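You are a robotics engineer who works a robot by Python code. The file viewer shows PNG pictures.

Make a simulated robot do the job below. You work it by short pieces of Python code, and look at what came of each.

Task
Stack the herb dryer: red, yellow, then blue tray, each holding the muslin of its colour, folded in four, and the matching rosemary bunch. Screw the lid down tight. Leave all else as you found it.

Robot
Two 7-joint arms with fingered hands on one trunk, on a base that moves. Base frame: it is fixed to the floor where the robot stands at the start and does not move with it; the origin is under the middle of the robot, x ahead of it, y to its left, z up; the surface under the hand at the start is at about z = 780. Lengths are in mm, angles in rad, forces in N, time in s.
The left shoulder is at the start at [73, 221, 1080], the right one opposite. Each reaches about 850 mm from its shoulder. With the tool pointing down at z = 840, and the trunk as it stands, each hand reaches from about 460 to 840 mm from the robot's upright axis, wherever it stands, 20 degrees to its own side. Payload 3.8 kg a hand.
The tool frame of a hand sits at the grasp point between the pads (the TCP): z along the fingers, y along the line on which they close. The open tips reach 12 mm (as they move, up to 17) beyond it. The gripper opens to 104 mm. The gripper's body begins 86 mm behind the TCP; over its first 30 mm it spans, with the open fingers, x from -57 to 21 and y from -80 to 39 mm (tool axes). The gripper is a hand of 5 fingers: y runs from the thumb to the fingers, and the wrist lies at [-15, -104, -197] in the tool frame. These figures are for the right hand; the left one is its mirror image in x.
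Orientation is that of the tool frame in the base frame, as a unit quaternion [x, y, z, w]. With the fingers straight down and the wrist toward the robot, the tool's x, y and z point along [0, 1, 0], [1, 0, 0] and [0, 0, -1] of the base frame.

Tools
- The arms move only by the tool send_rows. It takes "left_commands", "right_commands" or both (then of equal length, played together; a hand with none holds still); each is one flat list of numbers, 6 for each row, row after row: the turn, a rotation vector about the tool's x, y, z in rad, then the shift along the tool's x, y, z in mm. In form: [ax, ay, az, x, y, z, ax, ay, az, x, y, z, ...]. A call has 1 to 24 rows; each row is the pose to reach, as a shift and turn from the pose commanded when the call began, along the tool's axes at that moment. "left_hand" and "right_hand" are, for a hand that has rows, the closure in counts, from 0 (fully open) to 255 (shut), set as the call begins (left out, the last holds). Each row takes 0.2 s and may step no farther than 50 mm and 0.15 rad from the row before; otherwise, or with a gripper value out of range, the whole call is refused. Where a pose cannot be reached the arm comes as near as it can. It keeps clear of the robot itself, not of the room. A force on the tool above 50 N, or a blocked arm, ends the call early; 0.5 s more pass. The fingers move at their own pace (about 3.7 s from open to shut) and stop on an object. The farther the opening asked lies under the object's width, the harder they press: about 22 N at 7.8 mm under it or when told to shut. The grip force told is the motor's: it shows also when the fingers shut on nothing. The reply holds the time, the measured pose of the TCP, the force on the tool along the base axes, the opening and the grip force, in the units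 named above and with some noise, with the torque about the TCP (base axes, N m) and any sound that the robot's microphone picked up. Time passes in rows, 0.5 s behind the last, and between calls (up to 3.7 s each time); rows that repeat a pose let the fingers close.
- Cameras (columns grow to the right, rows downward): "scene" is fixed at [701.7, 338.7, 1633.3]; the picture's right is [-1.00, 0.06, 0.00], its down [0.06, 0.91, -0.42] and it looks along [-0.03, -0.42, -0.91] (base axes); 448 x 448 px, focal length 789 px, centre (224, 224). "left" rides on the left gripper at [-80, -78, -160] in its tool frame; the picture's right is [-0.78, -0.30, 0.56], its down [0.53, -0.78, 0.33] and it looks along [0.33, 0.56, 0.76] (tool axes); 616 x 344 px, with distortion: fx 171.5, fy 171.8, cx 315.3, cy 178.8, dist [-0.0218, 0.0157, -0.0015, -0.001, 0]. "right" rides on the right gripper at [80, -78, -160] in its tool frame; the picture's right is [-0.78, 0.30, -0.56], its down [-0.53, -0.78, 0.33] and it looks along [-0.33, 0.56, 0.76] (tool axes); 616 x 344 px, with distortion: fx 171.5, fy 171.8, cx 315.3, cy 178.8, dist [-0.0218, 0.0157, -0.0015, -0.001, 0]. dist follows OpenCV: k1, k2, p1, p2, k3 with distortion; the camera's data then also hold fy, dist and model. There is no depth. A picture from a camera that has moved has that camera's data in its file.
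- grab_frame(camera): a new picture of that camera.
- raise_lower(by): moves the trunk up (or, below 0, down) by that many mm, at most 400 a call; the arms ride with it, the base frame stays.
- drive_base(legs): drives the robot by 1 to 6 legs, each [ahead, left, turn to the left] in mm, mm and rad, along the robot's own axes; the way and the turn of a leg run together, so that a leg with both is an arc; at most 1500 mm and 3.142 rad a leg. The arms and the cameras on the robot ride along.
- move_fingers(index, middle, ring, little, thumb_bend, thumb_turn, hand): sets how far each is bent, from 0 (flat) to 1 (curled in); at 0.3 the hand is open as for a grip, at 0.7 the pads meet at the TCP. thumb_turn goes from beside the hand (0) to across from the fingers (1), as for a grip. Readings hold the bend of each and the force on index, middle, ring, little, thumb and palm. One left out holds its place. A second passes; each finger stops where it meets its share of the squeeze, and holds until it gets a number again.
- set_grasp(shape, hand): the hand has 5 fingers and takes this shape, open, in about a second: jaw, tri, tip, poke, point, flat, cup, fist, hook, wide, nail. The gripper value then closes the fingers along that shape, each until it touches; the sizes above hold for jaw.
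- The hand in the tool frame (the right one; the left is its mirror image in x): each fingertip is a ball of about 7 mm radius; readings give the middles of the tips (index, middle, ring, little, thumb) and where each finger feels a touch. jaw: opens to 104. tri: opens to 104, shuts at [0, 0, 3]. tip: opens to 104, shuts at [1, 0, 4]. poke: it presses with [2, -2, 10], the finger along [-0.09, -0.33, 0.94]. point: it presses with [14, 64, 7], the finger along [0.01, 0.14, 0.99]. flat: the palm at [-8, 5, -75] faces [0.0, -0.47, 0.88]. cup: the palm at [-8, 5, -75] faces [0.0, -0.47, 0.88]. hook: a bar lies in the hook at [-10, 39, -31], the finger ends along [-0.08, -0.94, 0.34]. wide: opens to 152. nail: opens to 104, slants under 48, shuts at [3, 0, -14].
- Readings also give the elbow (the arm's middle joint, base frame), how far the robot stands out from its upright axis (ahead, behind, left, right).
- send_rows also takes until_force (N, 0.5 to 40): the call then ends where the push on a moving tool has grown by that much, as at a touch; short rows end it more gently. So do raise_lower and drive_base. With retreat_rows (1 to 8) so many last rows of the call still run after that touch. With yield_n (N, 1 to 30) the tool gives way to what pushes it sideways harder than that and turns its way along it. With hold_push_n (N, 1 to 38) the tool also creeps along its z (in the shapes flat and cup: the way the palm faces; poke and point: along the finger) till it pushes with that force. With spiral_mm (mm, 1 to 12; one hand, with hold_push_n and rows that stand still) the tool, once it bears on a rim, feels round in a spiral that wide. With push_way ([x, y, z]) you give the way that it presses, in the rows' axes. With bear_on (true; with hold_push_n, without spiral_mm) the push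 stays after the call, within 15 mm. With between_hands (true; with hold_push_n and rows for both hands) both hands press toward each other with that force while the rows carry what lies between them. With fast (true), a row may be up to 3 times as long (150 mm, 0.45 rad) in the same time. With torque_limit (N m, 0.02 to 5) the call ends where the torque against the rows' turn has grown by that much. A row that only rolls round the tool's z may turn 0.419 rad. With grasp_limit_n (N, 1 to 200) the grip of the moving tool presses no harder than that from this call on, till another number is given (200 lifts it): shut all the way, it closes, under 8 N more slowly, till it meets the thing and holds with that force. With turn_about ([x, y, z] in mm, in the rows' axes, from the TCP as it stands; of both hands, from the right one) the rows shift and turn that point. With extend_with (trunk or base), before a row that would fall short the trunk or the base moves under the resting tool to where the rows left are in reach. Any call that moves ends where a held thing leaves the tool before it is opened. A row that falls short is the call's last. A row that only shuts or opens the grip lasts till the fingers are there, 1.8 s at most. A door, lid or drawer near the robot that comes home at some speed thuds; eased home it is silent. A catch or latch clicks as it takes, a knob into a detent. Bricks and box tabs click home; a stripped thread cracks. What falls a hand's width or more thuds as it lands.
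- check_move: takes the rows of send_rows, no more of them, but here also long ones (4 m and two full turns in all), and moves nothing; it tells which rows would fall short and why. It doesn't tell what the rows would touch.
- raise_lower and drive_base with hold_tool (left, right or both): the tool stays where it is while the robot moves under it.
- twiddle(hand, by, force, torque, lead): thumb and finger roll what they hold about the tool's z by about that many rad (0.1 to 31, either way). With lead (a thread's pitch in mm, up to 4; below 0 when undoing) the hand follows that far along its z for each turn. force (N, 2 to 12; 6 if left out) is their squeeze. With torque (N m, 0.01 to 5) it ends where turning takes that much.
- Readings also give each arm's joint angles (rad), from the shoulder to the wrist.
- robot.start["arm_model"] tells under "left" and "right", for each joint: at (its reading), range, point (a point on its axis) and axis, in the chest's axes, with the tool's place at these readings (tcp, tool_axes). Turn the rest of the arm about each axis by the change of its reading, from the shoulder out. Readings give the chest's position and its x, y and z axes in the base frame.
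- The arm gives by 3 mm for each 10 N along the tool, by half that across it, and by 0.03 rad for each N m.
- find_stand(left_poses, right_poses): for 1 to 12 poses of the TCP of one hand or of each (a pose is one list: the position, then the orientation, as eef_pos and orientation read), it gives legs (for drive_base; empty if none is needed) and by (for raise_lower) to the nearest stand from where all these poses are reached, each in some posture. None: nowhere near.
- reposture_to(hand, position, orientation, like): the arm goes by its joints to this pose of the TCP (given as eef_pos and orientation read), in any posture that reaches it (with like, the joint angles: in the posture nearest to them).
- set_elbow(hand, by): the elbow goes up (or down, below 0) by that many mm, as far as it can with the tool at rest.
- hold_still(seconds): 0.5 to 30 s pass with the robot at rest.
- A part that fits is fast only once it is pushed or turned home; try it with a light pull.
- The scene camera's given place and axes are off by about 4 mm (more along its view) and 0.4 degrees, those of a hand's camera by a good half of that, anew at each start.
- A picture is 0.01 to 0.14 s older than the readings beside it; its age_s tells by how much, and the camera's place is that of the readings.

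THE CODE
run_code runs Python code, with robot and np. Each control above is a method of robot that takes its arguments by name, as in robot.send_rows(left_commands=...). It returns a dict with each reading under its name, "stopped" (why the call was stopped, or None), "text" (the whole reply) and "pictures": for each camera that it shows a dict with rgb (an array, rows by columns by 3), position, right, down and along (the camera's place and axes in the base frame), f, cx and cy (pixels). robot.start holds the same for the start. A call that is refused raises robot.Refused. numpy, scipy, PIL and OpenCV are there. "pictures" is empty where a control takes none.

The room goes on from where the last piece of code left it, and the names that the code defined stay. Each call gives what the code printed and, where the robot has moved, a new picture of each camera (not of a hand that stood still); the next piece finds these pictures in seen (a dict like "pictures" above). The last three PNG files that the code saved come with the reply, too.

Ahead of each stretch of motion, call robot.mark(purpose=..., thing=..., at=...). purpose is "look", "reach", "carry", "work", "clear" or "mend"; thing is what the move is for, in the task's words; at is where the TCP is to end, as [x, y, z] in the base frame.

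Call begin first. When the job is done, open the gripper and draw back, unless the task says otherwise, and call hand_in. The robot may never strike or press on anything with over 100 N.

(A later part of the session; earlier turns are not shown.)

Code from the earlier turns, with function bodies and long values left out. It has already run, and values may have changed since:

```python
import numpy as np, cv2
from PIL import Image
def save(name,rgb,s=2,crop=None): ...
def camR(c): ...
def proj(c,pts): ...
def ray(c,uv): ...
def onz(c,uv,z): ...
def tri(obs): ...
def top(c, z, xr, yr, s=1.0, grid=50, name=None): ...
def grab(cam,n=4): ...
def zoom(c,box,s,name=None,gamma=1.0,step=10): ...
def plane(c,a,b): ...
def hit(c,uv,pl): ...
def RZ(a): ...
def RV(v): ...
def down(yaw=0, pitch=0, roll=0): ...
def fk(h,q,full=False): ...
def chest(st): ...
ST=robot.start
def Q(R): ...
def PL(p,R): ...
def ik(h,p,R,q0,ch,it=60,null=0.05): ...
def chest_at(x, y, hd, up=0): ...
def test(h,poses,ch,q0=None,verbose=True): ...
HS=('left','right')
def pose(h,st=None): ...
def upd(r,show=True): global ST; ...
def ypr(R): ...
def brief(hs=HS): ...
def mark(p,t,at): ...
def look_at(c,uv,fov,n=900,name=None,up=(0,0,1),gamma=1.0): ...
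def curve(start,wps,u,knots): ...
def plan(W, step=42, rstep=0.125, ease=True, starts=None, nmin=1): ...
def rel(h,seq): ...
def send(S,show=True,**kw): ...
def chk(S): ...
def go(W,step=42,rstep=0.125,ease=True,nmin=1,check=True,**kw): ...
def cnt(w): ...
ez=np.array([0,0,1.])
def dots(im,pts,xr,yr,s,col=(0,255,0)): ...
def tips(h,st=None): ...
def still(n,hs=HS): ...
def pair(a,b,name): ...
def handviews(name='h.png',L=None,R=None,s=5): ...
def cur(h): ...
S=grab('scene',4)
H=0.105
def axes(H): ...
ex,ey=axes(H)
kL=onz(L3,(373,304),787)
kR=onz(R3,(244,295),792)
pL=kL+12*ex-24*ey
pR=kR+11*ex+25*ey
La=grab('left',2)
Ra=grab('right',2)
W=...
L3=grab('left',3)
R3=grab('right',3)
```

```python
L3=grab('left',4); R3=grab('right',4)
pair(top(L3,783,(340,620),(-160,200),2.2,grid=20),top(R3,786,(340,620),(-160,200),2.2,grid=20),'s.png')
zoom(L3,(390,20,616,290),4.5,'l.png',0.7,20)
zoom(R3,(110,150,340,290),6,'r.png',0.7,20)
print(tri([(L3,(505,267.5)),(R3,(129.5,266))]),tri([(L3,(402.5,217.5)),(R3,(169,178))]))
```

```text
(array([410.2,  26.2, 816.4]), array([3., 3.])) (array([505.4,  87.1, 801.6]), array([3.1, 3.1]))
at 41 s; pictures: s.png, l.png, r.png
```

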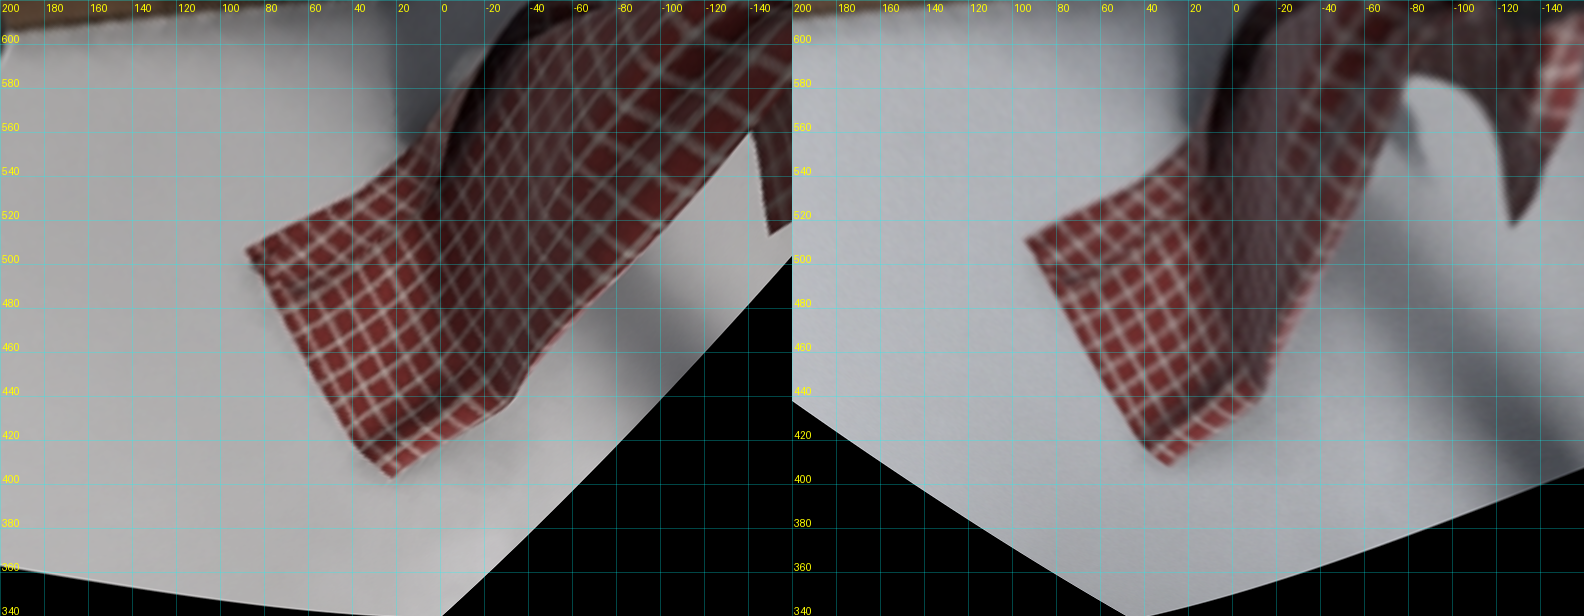

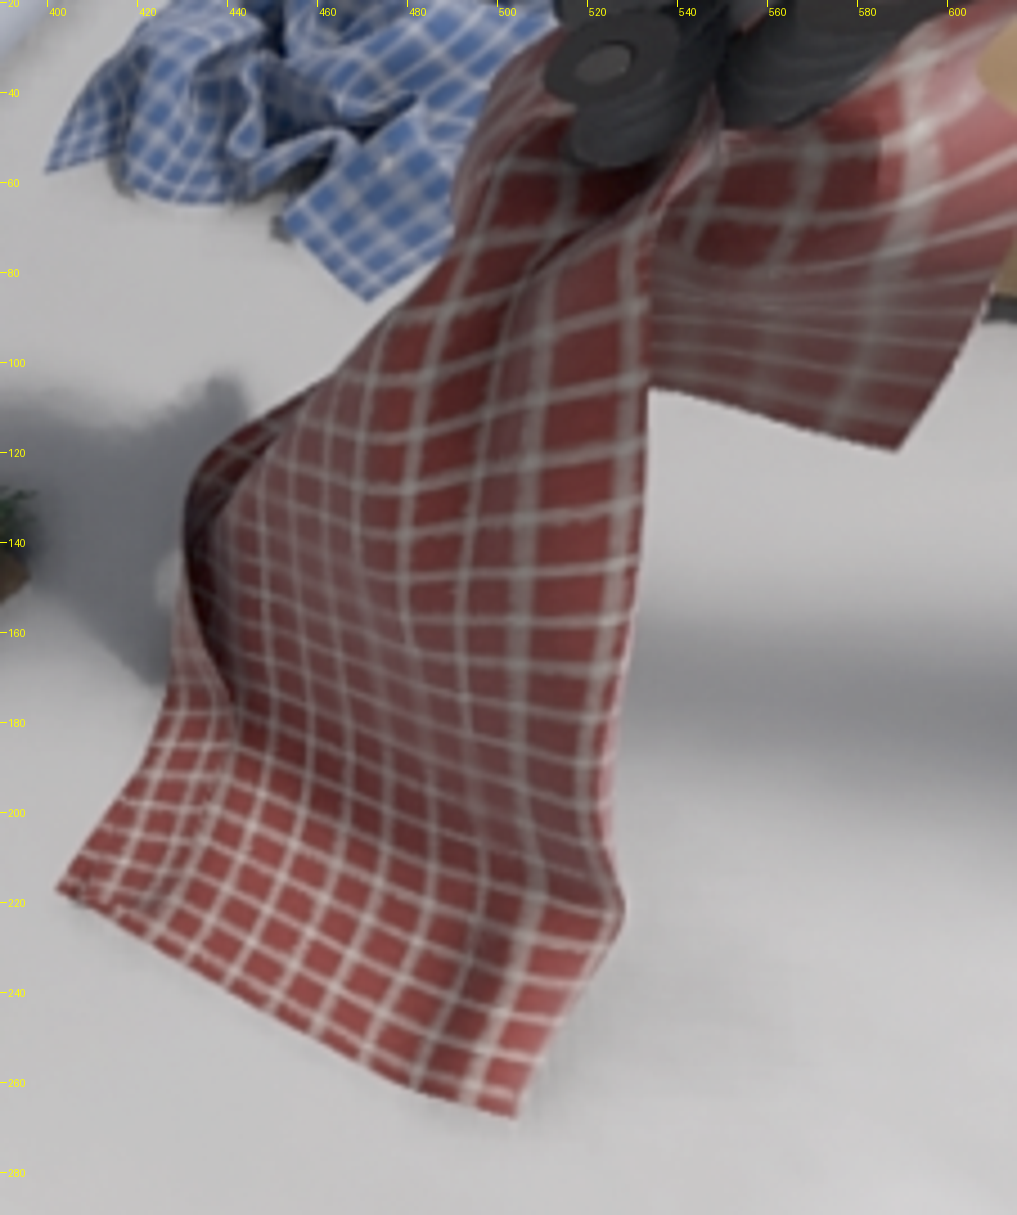

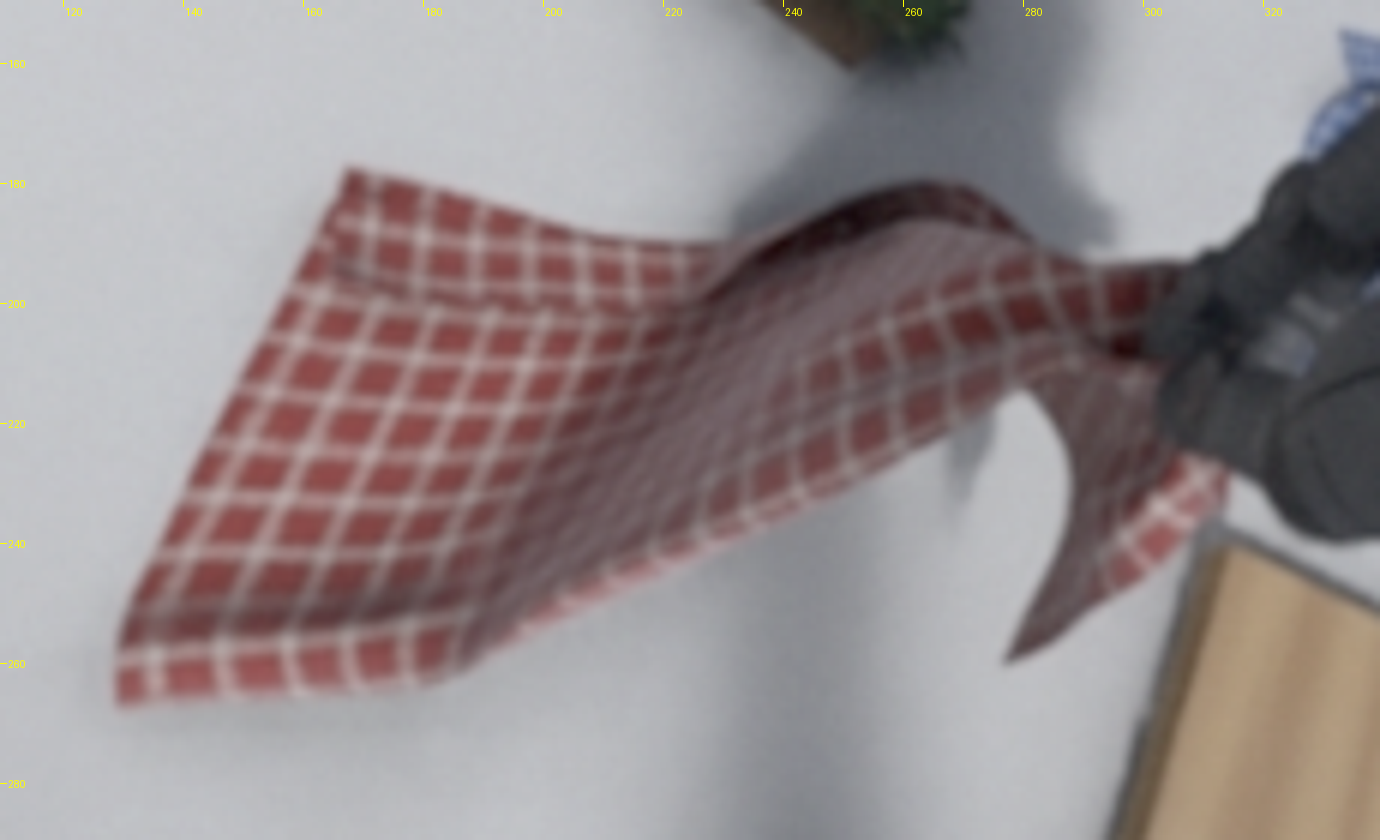

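```python
a=onz(L3,(505,267.5),797); b=onz(L3,(528,221),797); print(a,b)
d=a-b; d/=np.linalg.norm(d); ey=d; ex=np.array([d[1],-d[0],0]); print(np.arctan2(ex[1],ex[0]))
pL=a+11*ex-21*ey; pL[2]=798
RL=down(0.38,0.016)
W={'left':[(pL+ez*85+np.array([15,45,0]),down(0.2,0.01)),(pL+ez*28,RL),(pL,RL)]}
S_=plan(W,step=26); 
for p,R in S_['left'][-1:]: print(p,p+R@[-80,-78,-160],p+R@[15,-104,-197])
mark('mend','red muslin',pL)
go(W,step=26,left_hand=cnt(30))
T0=np.array(ST['left_torque'])
send(still(6,['left']),hold_push_n=12)
def balance(h,T0):
    p,R=pose(h); F=np.array(ST[h+'_wrist_force']); T=np.array(ST[h+'_torque'])-T0
    # contact point along tool y (mm): + = finger side
    return round(float((R.T@T)[0]/(R.T@F)[2]*1000),1)
print('load centre',balance('left',T0))
La=grab('left',2); handviews('a.png',La)
```

```text
[404.77667298  22.92110664 797.        ] [438.50553375 -27.73174799 797.        ]
0.5874596768665992
[425.57175347  11.53846074 798.        ] [380.441541   -92.63231942 956.73157368] [320.5121604  -14.2714524  993.31085553]
check: every row is in reach
t 43.5 stopped: None base [-98.2, 20.1, 0.107]
  l [425.9  10.7 798. ] [ 0.377  0.015 -0.004] F [0.4, -0.1, 0.0] T [0.01, 0.05, 0.02] w 29.6 g 0.0 [0.0, 0.1, 0.0, 0.1, 0.0, 0.1] el [105.0, 234.0, 967.9]
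  >> left joints allow a turn about the tool's z of: [2.443, -0.698]
t 45.2 stopped: None base [-98.2, 20.1, 0.107]
  l [426.4  10.1 789.6] [ 0.375  0.014 -0.01 ] F [-1.5, 0.0, 12.7] T [-0.08, 0.22, -0.04] w 30.7 g 0.1 [0.1, 0.1, 0.1, 0.0, 9.6, 0.0] el [104.0, 233.0, 966.0]
  >> left joints allow a turn about the tool's z of: [2.269, -0.524]
load centre -15.1
at 47 s; pictures: scene, left, a.png
```

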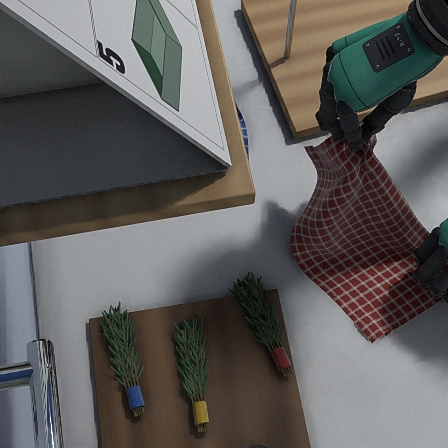

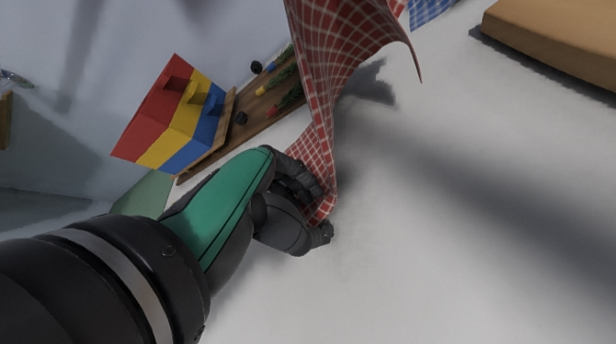

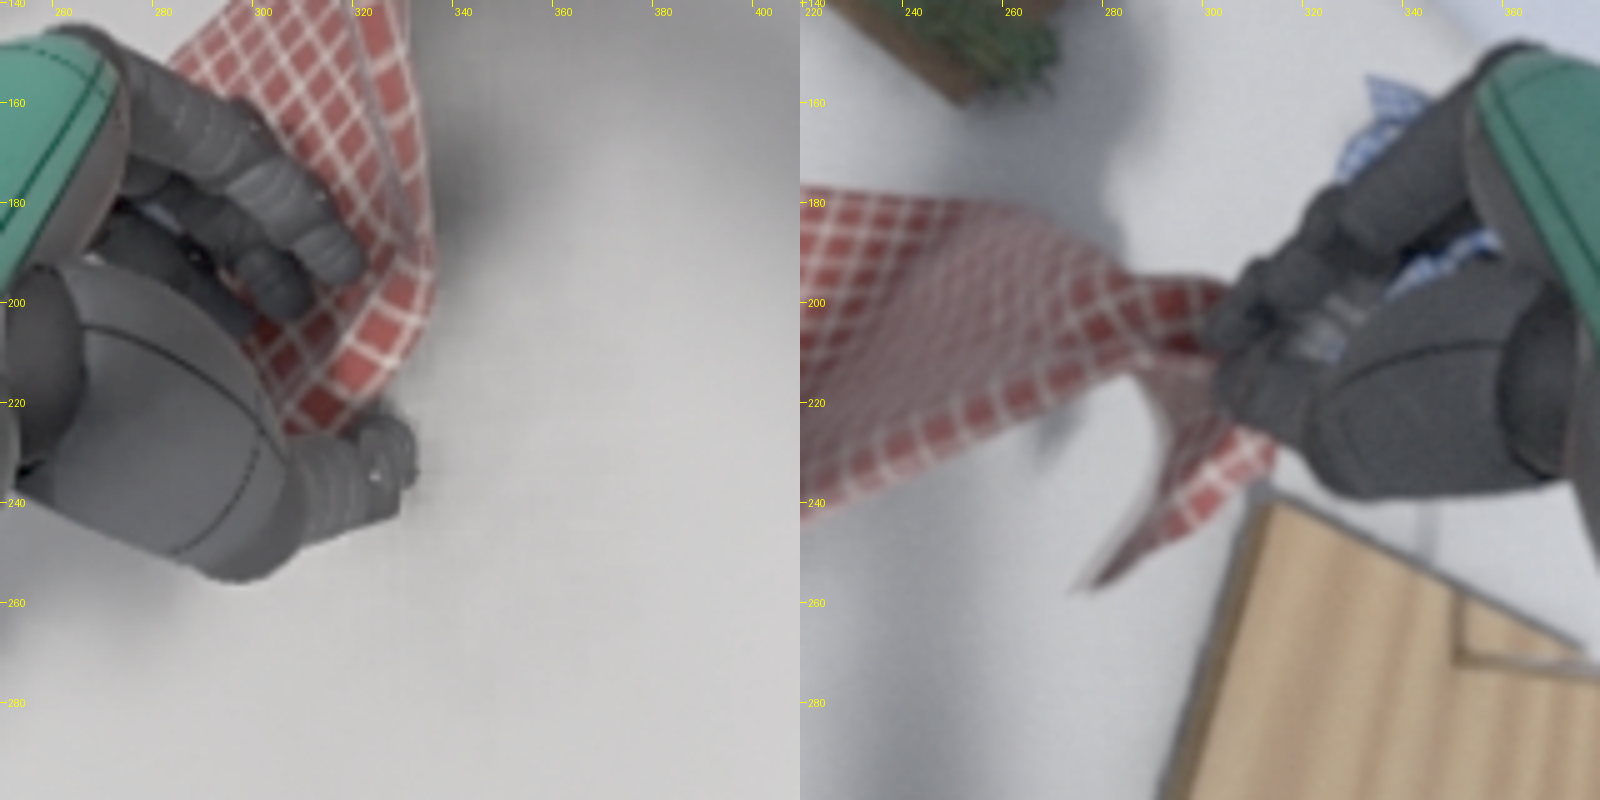

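```python
send(still(5,['left']),hold_push_n=10,left_hand=255)
print(ST['left_fingertips'])
La=grab('left',2)
p=pose('left')[0]
mark('mend','red muslin',p+[10,15,45])
go({'left':[(p+[10,15,48],down(0.3))]},step=20,check=False)
print(ST['left_fingertips'])
L3=grab('left',3); R3=grab('right',3)
handviews('a.png',La,R3)
```

```text
t 53.2 stopped: None base [-98.2, 20.1, 0.107]
  l [426.7   9.2 790.3] [ 0.374  0.021 -0.013] F [0.4, -1.4, 10.6] T [-0.05, 0.06, 0.0] w 0.0 g 21.8 [0.0, 0.1, 0.1, 0.0, 3.4, 0.1] el [102.9, 232.8, 966.0]
  >> left joints allow a turn about the tool's z of: [2.269, -0.524]
[[-6.3, 4.0, 4.9], [10.5, 3.9, 4.0], [28.0, 0.3, -0.2], [42.3, 2.6, -12.1], [0.2, -9.0, 3.9]]
t 55.1 stopped: None base [-98.2, 20.1, 0.107]
  l [436.4  25.6 833.1] [ 0.304 -0.008  0.007] F [-0.1, -0.6, 0.5] T [0.07, 0.02, 0.03] w 0.0 g 22.6 [0.0, 0.0, 0.0, 0.0, 0.0, 0.0] el [115.1, 247.2, 975.1]
  >> left joints allow a turn about the tool's z of: [2.269, -0.873]
[[-6.9, 4.5, 5.6], [10.5, 3.9, 4.0], [28.5, -1.0, 0.5], [42.3, 2.6, -12.1], [0.2, -9.0, 3.9]]
at 55 s; pictures: scene, left, a.png
```

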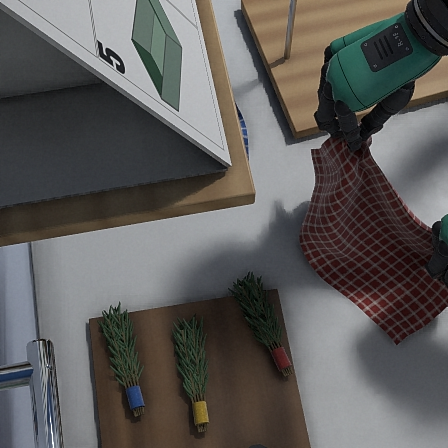

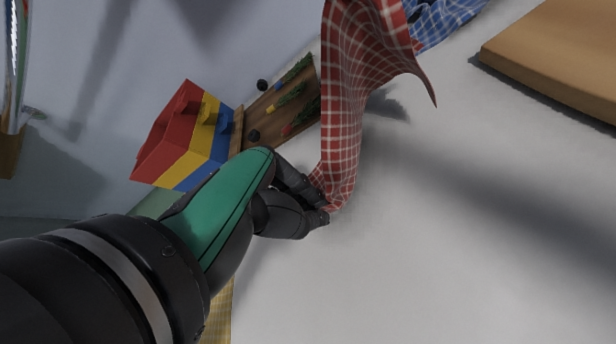

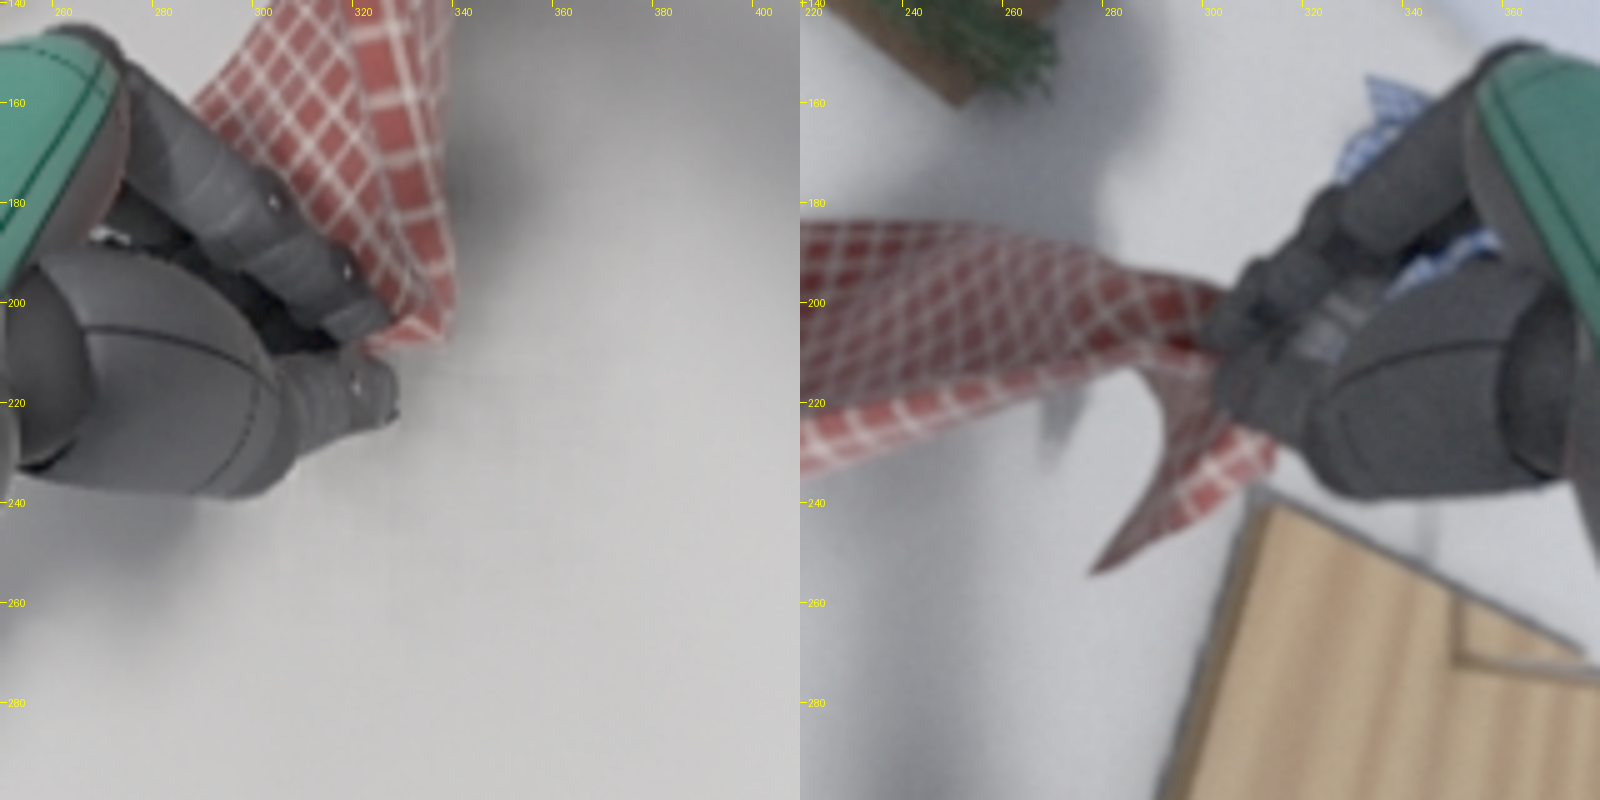

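```python
H=0.105; ex,ey=axes(H)
pr=pose('right')[0]; pL=pr+228*ey+np.array([-2,0,-5])
mark('mend','red muslin',pL)
go({'left':[(np.array([470,85,900.]),down(0.15)),(pL,down(H-0.12))]},step=24)
L3=grab('left',3); R3=grab('right',3)
pair(look_at(L3,(420,150),1.6,800,gamma=0.7)['rgb'],look_at(R3,(200,150),1.6,800,gamma=0.7)['rgb'],'h.png')
```

```text
check: every row is in reach
t 57.5 stopped: None base [-98.2, 20.1, 0.107]
  l [522.3 154.4 945. ] [-0.014  0.004 -0.001] F [0.6, -3.5, 0.0] T [-0.02, 0.06, 0.01] w 0.0 g 22.1 [0.0, 0.0, 0.0, 0.0, 0.0, 0.0] el [147.9, 324.2, 1030.2]
  >> left joints allow a turn about the tool's z of: [1.396, -1.396]
at 58 s; pictures: scene, left, h.png
```

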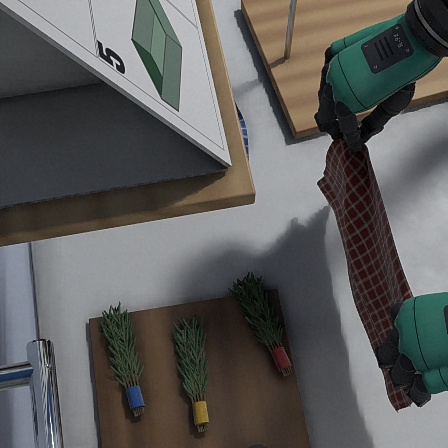

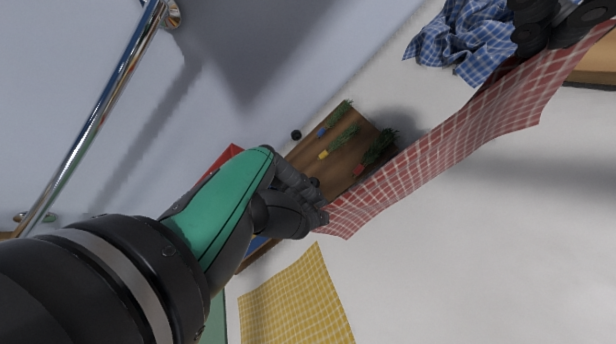

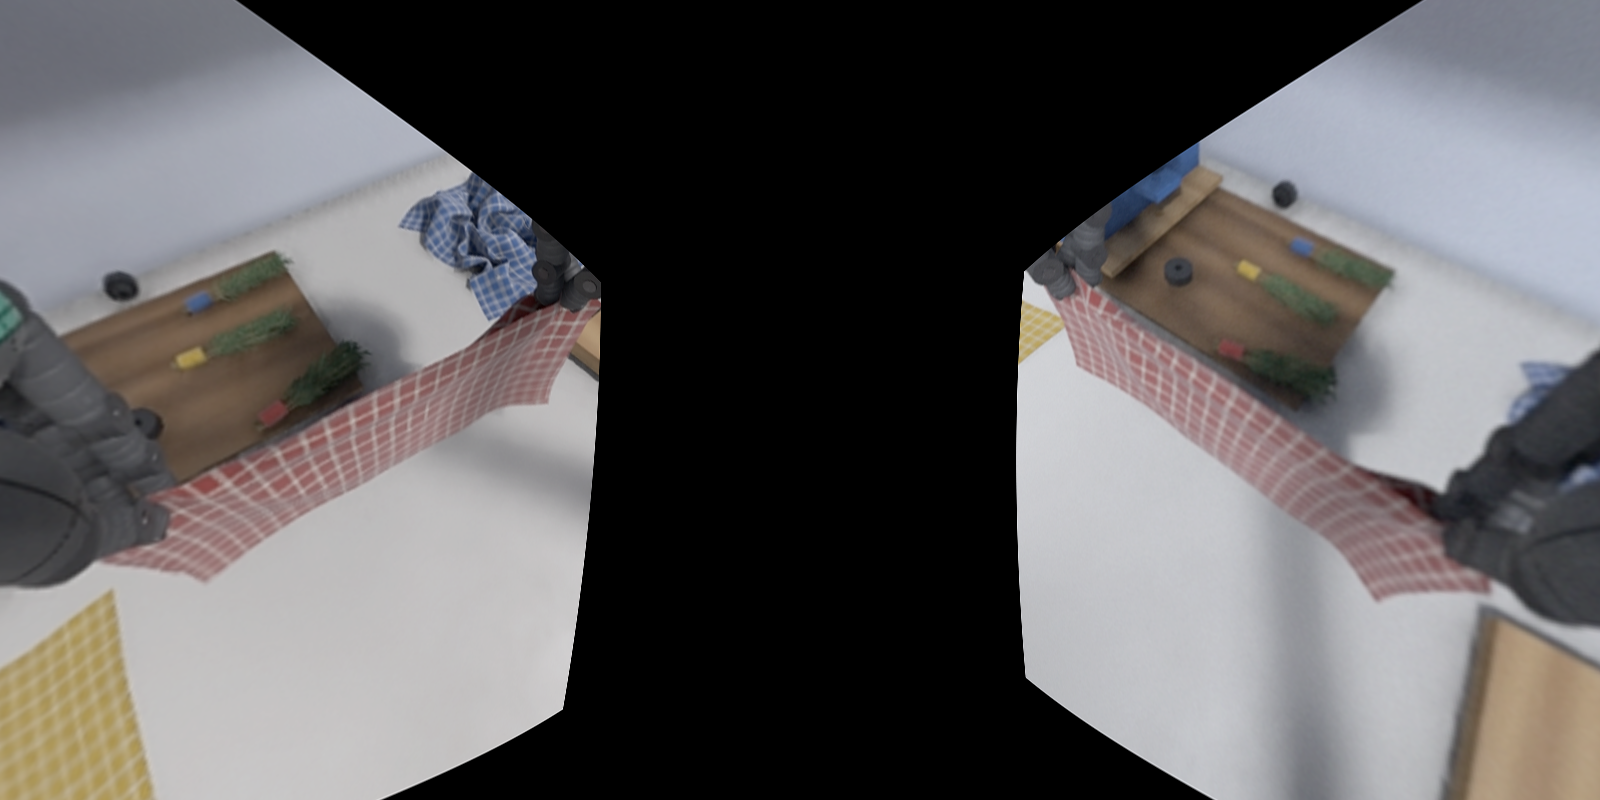

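```python
W={}
for h,s in (('left',-1),('right',1)):
    p,R=pose(h); p=p+s*2*ey; y=H+s*0.12
    W[h]=[(p-14*ex-32*ez,down(y,0.05)),(p-62*ex-88*ez,down(y,0.15)),(p-118*ex-128*ez,down(y,0.28)),(p-156*ex-141*ez,down(y,0.33))]
mark('mend','red muslin',W['right'][-1][0])
go(W,step=22)
Lb=grab('left',2); Rb=grab('right',2)
send(still(2),left_hand=cnt(30),right_hand=cnt(30))
W={h:[(pose(h)[0]-4*ex+20*ez,pose(h)[1]),(pose(h)[0]+10*ex+70*ez+s*10*ey,down(H-s*0.35,0.1))] for h,s in (('left',1),('right',-1))}
mark('clear','red muslin',W['right'][-1][0])
go(W,step=24,check=False)
L3=grab('left',3); R3=grab('right',3)
pair(look_at(Lb,(400,140),1.7,800,gamma=0.8)['rgb'],look_at(Rb,(220,140),1.7,800,gamma=0.8)['rgb'],'a.png')
pair(top(L3,783,(320,600),(-160,230),2,grid=20),top(R3,786,(320,600),(-160,230),2,grid=20),'s.png')
```

```text
check: every row is in reach
t 61.0 stopped: None base [-98.2, 20.1, 0.107]
  l [365.8 136.7 803.8] [-0.013  0.328  0.001] F [0.3, -2.0, 0.0] T [-0.03, 0.03, -0.03] w 0.0 g 22.1 [0.1, 0.0, 0.0, 0.0, 0.0, 0.0] el [-28.0, 386.9, 940.2]
  r [391.7 -85.8 808.8] [ 0.225  0.329 -0.003] F [0.1, 2.0, -0.1] T [0.07, 0.02, 0.02] w 0.0 g 22.4 [0.0, 0.0, 0.1, 0.0, 0.0, 0.0] el [35.0, -395.1, 987.9]
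  >> left joints allow a turn about the tool's z of: [4.538, -1.571]
  >> right joints allow a turn about the tool's z of: [2.094, -0.873]
t 62.1 stopped: None base [-98.2, 20.1, 0.107]
  l [366.1 137.2 804. ] [-0.014  0.325  0.004] F [0.0, 0.2, 0.1] T [-0.02, 0.02, -0.03] w 31.8 g 0.2 [0.1, 0.0, 0.0, 0.0, 0.1, 0.0] el [-28.0, 386.9, 940.2]
  r [391.9 -86.  809.1] [ 0.226  0.327 -0.001] F [-0.4, 0.0, -0.2] T [0.03, -0.07, 0.0] w 31.8 g 0.0 [0.0, 0.1, 0.1, 0.0, 0.0, 0.0] el [35.0, -395.1, 987.9]
  >> left joints allow a turn about the tool's z of: [4.538, -1.571]
  >> right joints allow a turn about the tool's z of: [2.094, -0.873]
t 63.7 stopped: None base [-98.2, 20.1, 0.107]
  l [375.  148.4 874.2] [-0.244  0.102  0.001] F [0.4, -0.1, 0.3] T [0.01, 0.08, -0.03] w 31.8 g 0.0 [0.1, 0.1, 0.0, 0.1, 0.1, 0.0] el [29.0, 416.1, 981.0]
  r [402.9 -95.  879.4] [0.452 0.096 0.001] F [0.1, 0.5, -0.1] T [-0.05, 0.0, -0.02] w 31.7 g 0.1 [0.0, 0.1, 0.0, 0.1, 0.0, 0.0] el [86.9, -413.0, 1038.0]
  >> left joints allow a turn about the tool's z of: [3.665, -1.571]
  >> right joints allow a turn about the tool's z of: [1.222, -3.491]
at 64 s; pictures: scene, right, left, a.png, s.png
```

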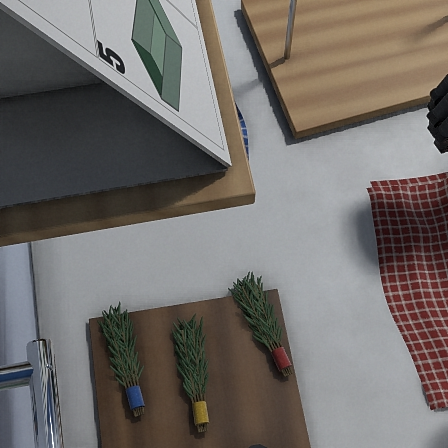

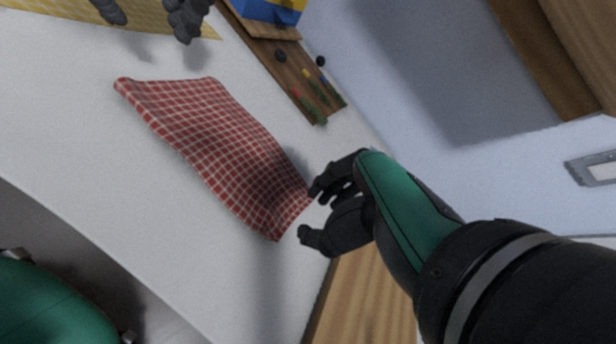

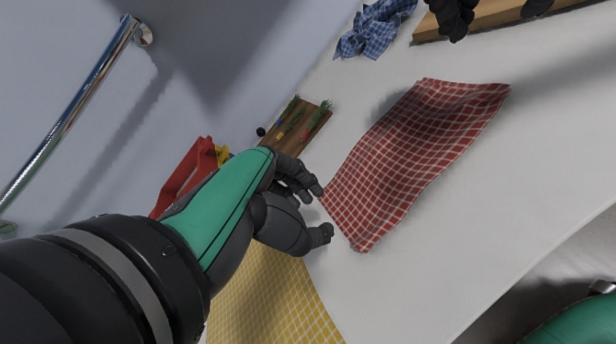

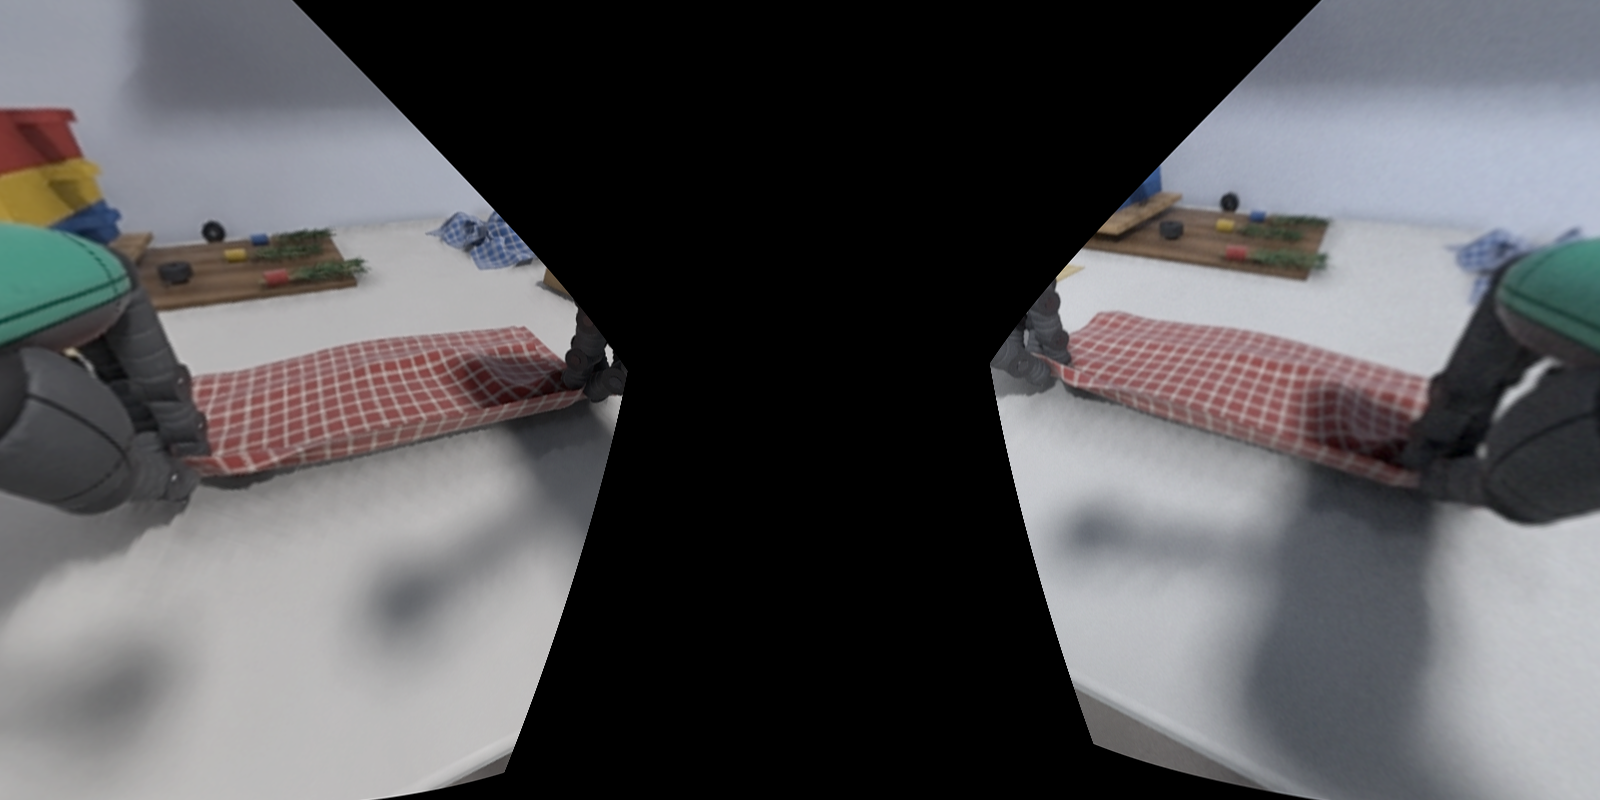

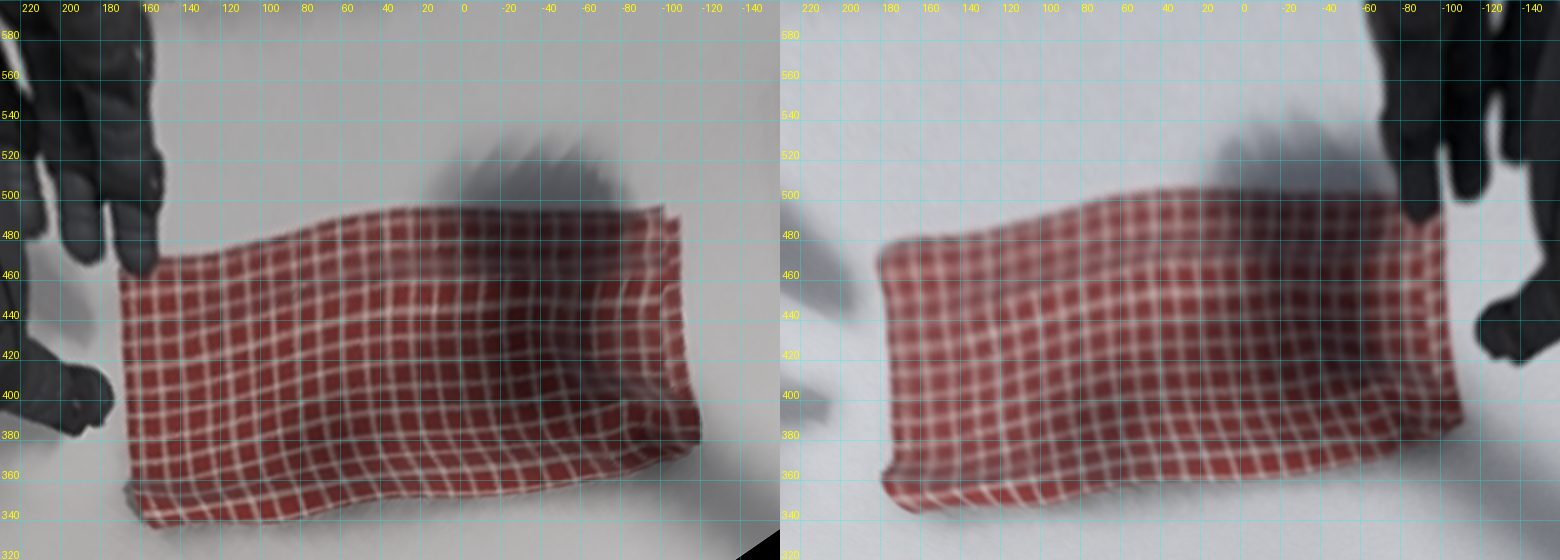

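```python
S=grab('scene',3)
zoom(S,(340,160,448,430),4.5,'s.png',0.7,20)
zoom(L3,(310,60,530,270),5.5,'l.png',0.7,20)
def chest_at(x,y,hd,up=100):
    pit=np.interp(up,[0,100,200,291],[0.2225,0.0977,0.0,0.0]); dx=np.interp(up,[0,100,200,291],[33.6,-2,-30,-30])
    return np.array([x,y,0])+RZ(hd)@np.array([dx,0,1088.1+up*1.055]),RZ(hd)@RV([0,pit,0])
ch=chest(ST)
for nearh,farh in (('left','right'),('right','left')):
    print(nearh,'near')
    for h,x in ((nearh,372),(farh,478)):
        y=H+(-1 if h=='left' else 1)*np.pi/2
        test(h,[([x,(90 if h=='left' else -30),830],down((y+H)/2)),([x,28,792],down(y)),([x,28,950],down(y))],ch,ST[h+'_joint angles'])
```

```text
left near
left [372  90 830] err 0.0 margin 0.68 [ 0.7   0.55 -0.92  1.83  0.72 -1.12  0.16] elbow [ 64. 393. 986.]
left [372  28 792] err 0.0 margin 0.75 [ 0.9   0.35 -1.07  1.39  1.29 -1.12 -0.82] elbow [ 120.  340. 1003.]
left [372  28 950] err 0.0 margin 0.64 [ 1.1   0.38 -0.96  1.6   1.38 -1.37 -0.59] elbow [ 150.  354. 1054.]
right [478 -30 830] err 0.0 margin 1.02 [ 0.89  0.62 -0.92  1.48  1.06 -0.99 -0.17] elbow [ 166. -325. 1026.]
right [478  28 792] err 0.0 margin 0.65 [ 1.08  0.25 -0.98  0.82  1.51 -1.23 -1.29] elbow [ 214. -220. 1044.]
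right [478  28 950] err 0.0 margin 0.57 [ 1.25  0.36 -0.93  1.1   1.54 -1.44 -1.  ] elbow [ 231. -251. 1093.]
right near
right [372 -30 830] err 0.0 margin 0.57 [ 0.69  0.82 -0.91  1.94  0.89 -1.    0.1 ] elbow [ 115. -379. 1021.]
right [372  28 792] err 0.0 margin 0.89 [ 0.89  0.56 -1.06  1.49  1.44 -1.12 -0.93] elbow [ 168. -309. 1016.]
right [372  28 950] err 0.0 margin 0.65 [ 1.1   0.61 -0.96  1.69  1.54 -1.35 -0.69] elbow [ 196. -321. 1068.]
left [478  90 830] err 0.0 margin 0.74 [ 0.92  0.34 -0.92  1.34  0.85 -1.04 -0.07] elbow [ 126.  340. 1010.]
left [478  28 792] err 0.0 margin 0.38 [ 1.15 -0.02 -0.99  0.58  1.43 -1.15 -1.25] elbow [ 178.  239. 1059.]
left [478  28 950] err 0.0 margin 0.52 [ 1.3   0.12 -0.96  0.95  1.44 -1.37 -0.92] elbow [ 192.  282. 1100.]
at 64 s; pictures: s.png, l.png
```

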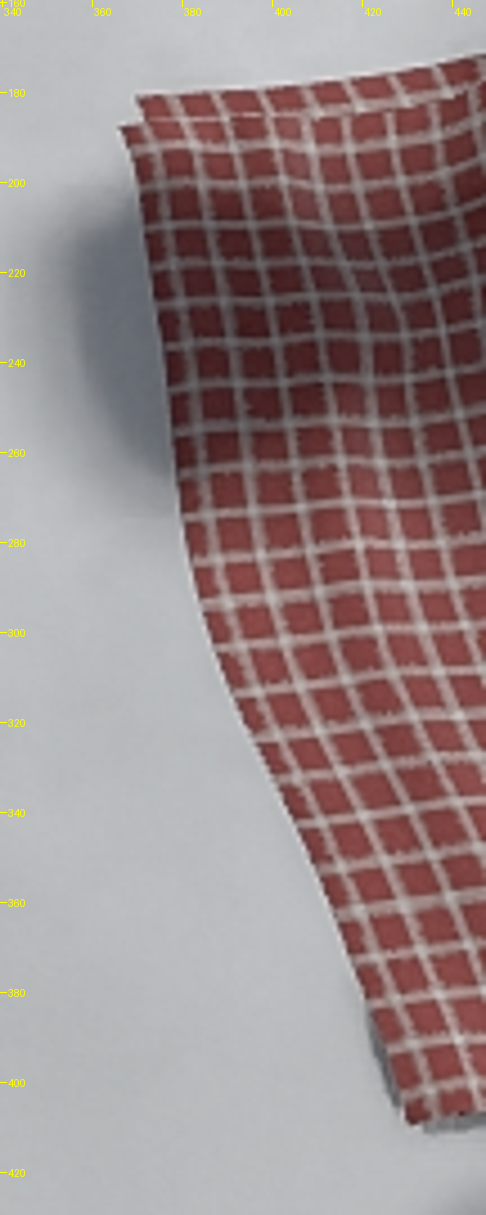

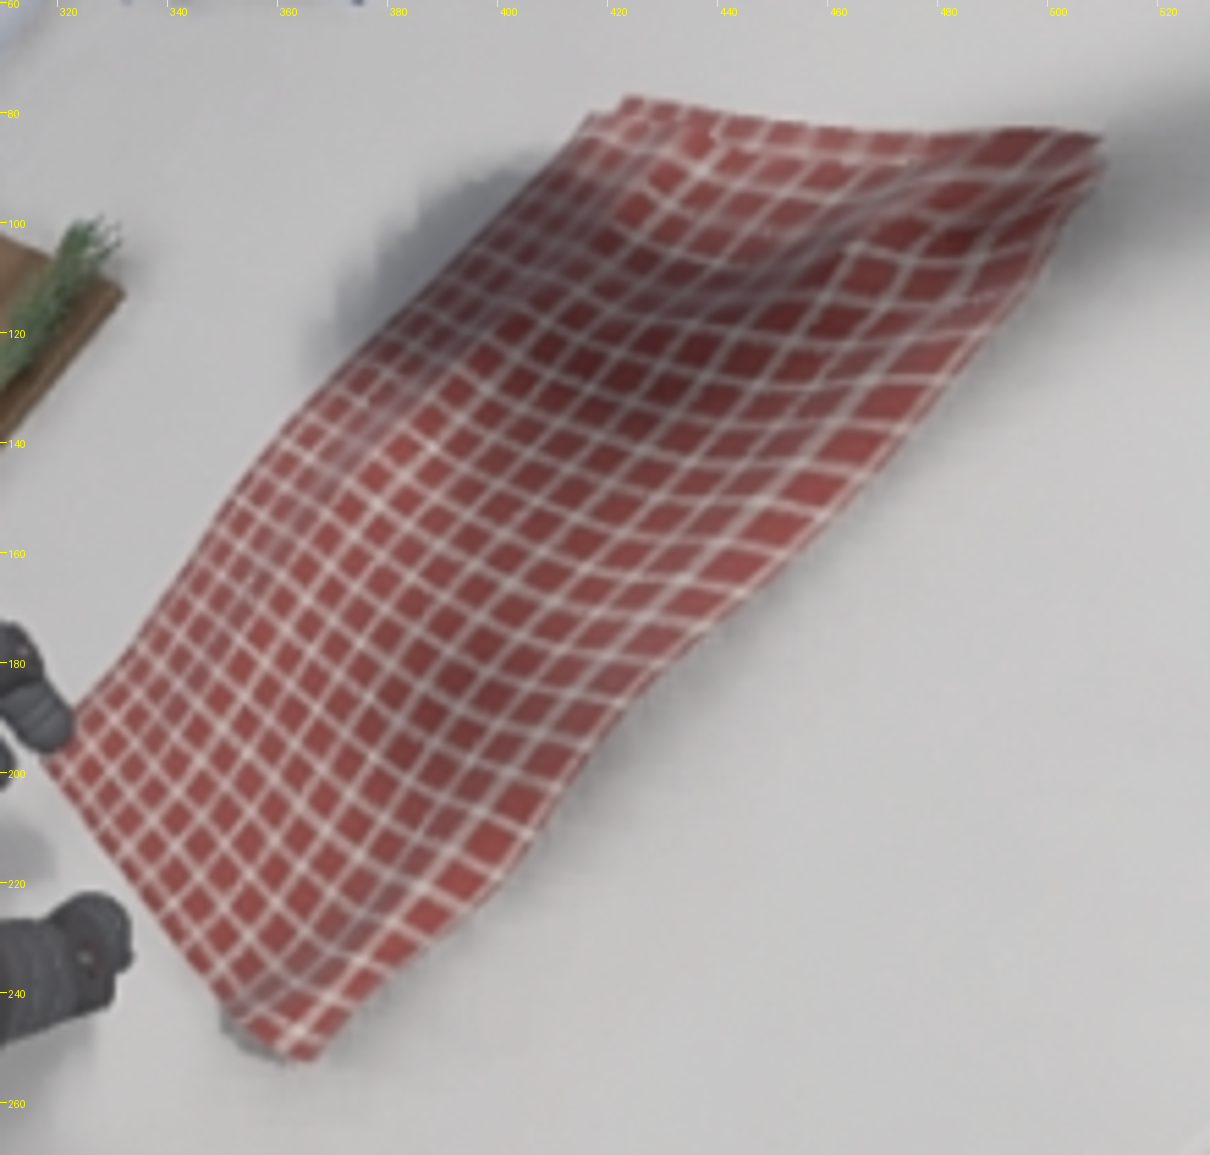

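```python
L3=grab('left',6); R3=grab('right',6); S=grab('scene',4)
def shifted(c,d):
    c=dict(c); c['position']=np.asarray(c['position'],float)+np.asarray(d,float); return c
def feat(c,z,xr,yr,s=1.5):
    a=np.array(top(c,z,xr,yr,s,grid=0)).astype(np.float32); g=a[...,1]/(a[...,0]+8)
    g=cv2.GaussianBlur(g,(0,0),1.2); m=cv2.GaussianBlur(g,(0,0),6); g=g-m
    return g/np.sqrt(cv2.GaussianBlur(g*g,(0,0),6)+1e-4)
a=onz(L3,(423.5,76.5),779); b=onz(S,(369.5,180.7),781); print(a,b)
Lc=shifted(L3,b-a)
xr=(340,520); yr=(-125,185); zs=np.arange(778,806,1.0)
vol=np.array([cv2.GaussianBlur(feat(Lc,z,xr,yr)*feat(S,z,xr,yr),(0,0),7) for z in zs])
Z=zs[vol.argmax(0)]; Z[vol.max(0)<0.45]=np.nan
def showz(Z,lo,hi,base,name):
    v=np.nan_to_num((Z-lo)/(hi-lo),nan=0).clip(0,1); col=cv2.applyColorMap((v*255).astype(np.uint8),cv2.COLORMAP_JET)[...,::-1].copy(); col[np.isnan(Z)]=0
    im=Image.fromarray(np.vstack([col,np.array(base)])); im.resize((im.width*2,im.height*2)).save(name)
showz(Z,778,806,top(Lc,785,xr,yr,1.5,grid=20),'s.png')
np.set_printoptions(linewidth=200,suppress=True)
print(Z[::15,::30])
```

```text
[ 495.62169799 -113.28918041  779.        ] [ 495.58017217 -103.01659826  781.        ]
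[[ nan  nan  nan  nan  nan  nan  nan  nan  nan  nan  nan  nan  nan  nan  nan  nan]
 [ nan  nan  nan  nan  nan  nan  nan  nan  nan  nan  nan  nan  nan  nan  nan  nan]
 [ nan  nan  nan  nan  nan  nan 781. 781. 780. 780. 781. 781. 780. 780. 781.  nan]
 [ nan  nan  nan  nan  nan 781.  nan  nan  nan  nan  nan 782. 781.  nan 782.  nan]
 [ nan  nan  nan  nan  nan  nan 798. 800.  nan 783. 783. 783. 783. 784. 783.  nan]
 [795.  nan  nan  nan 798. 799. 800.  nan  nan 793.  nan 783. 783. 785.  nan  nan]
 [793.  nan  nan 799. 793. 801. 801. 802. 802. 803.  nan 778. 786. 787.  nan  nan]
 [ nan  nan 793. 800. 802. 802. 802. 796. 796. 796. 787. 787. 783. 783. 782.  nan]
 [ nan  nan  nan  nan  nan 795. 804. 794. 805. 794. 797. 785. 781. 781. 781.  nan]
 [ nan  nan  nan  nan  nan  nan  nan  nan 804. 780. 782. 784. 780. 780. 781.  nan]
 [ nan  nan  nan  nan  nan  nan  nan  nan  nan 781.  nan 783. 781. 781. 781.  nan]
 [ nan  nan  nan  nan  nan  nan  nan  nan  nan  nan  nan 783.  nan  nan 782.  nan]
 [ nan  nan  nan  nan  nan  nan  nan  nan  nan  nan  nan  nan  nan  nan  nan  nan]
 [ nan  nan  nan  nan  nan  nan  nan  nan  nan  nan  nan  nan  nan  nan  nan  nan]
 [ nan  nan  nan  nan  nan  nan  nan  nan  nan  nan  nan  nan  nan  nan  nan  nan]
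 [ nan  nan  nan  nan  nan  nan  nan  nan  nan  nan  nan  nan  nan  nan  nan  nan]
 [ nan  nan  nan  nan  nan  nan  nan  nan  nan  nan  nan  nan  nan  nan  nan  nan]
 [ nan  nan  nan  nan  nan  nan  nan  nan  nan  nan  nan  nan  nan  nan  nan  nan]]
at 64 s; pictures: s.png
```

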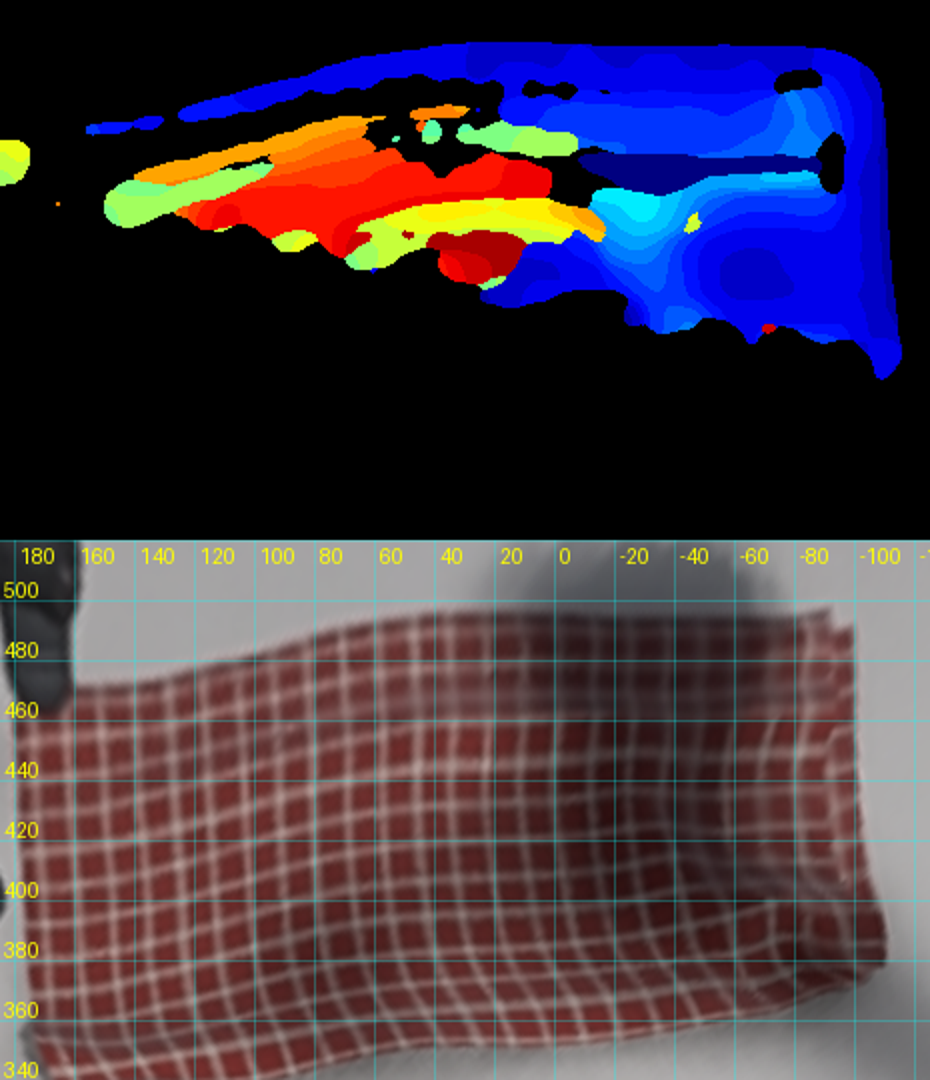

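```python
H=0.11; ex,ey=axes(H)
RL=down(H-np.pi/2,-0.003)
pL=np.array([394,28,803.])
mark('mend','red muslin',pL-65*ex)
go({'left':[(np.array([392,55,840.]),down(H-1.2,0.02)),(pL,RL)]},step=26,rstep=0.14)
T0=np.array(ST['left_torque'])
La=grab('left',3)
send(still(7,['left']),hold_push_n=4)
print('load centre',balance('left',T0))
p,R=pose('left')
go({'left':[(p-68*ex,R)]},step=14,check=False,hold_push_n=4)
L3=grab('left',4); R3=grab('right',4)
pair(top(La,781,(260,540),(-160,230),2,grid=20),top(L3,781,(260,540),(-160,230),2,grid=20),'a.png')
top(R3,786,(260,540),(-160,230),3,grid=20,name='s.png')
```

```text
check: every row is in reach
t 66.2 stopped: None base [-98.2, 20.1, 0.107]
  l [392.9  27.6 802.9] [-1.465 -0.002 -0.004] F [0.4, 0.1, 0.3] T [-0.01, 0.05, -0.03] w 31.8 g 0.0 [0.0, 0.0, 0.0, 0.1, 0.1, 0.1] el [128.9, 323.0, 1005.1]
  >> left joints allow a turn about the tool's z of: [0.873, -2.618]
t 67.9 stopped: None base [-98.2, 20.1, 0.107]
  l [392.6  27.4 791.5] [-1.463 -0.002 -0.004] F [0.4, 0.0, 0.1] T [0.01, 0.05, -0.02] w 31.8 g 0.1 [0.0, 0.0, 0.0, 0.0, 0.1, 0.0] el [127.1, 320.9, 1002.0]
  >> left joints allow a turn about the tool's z of: [0.873, -2.618]
load centre -195.2
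t 69.5 stopped: None base [-98.2, 20.1, 0.107]
  l [326.4  19.7 791.1] [-1.463  0.002 -0.002] F [1.4, 0.3, 5.2] T [-0.01, 0.05, -0.02] w 28.1 g 0.0 [0.0, 0.0, 0.0, 0.1, 0.1, 0.0] el [93.1, 353.1, 984.0]
  >> left joints allow a turn about the tool's z of: [1.92, -2.269]
at 70 s; pictures: scene, left, a.png, s.png
```

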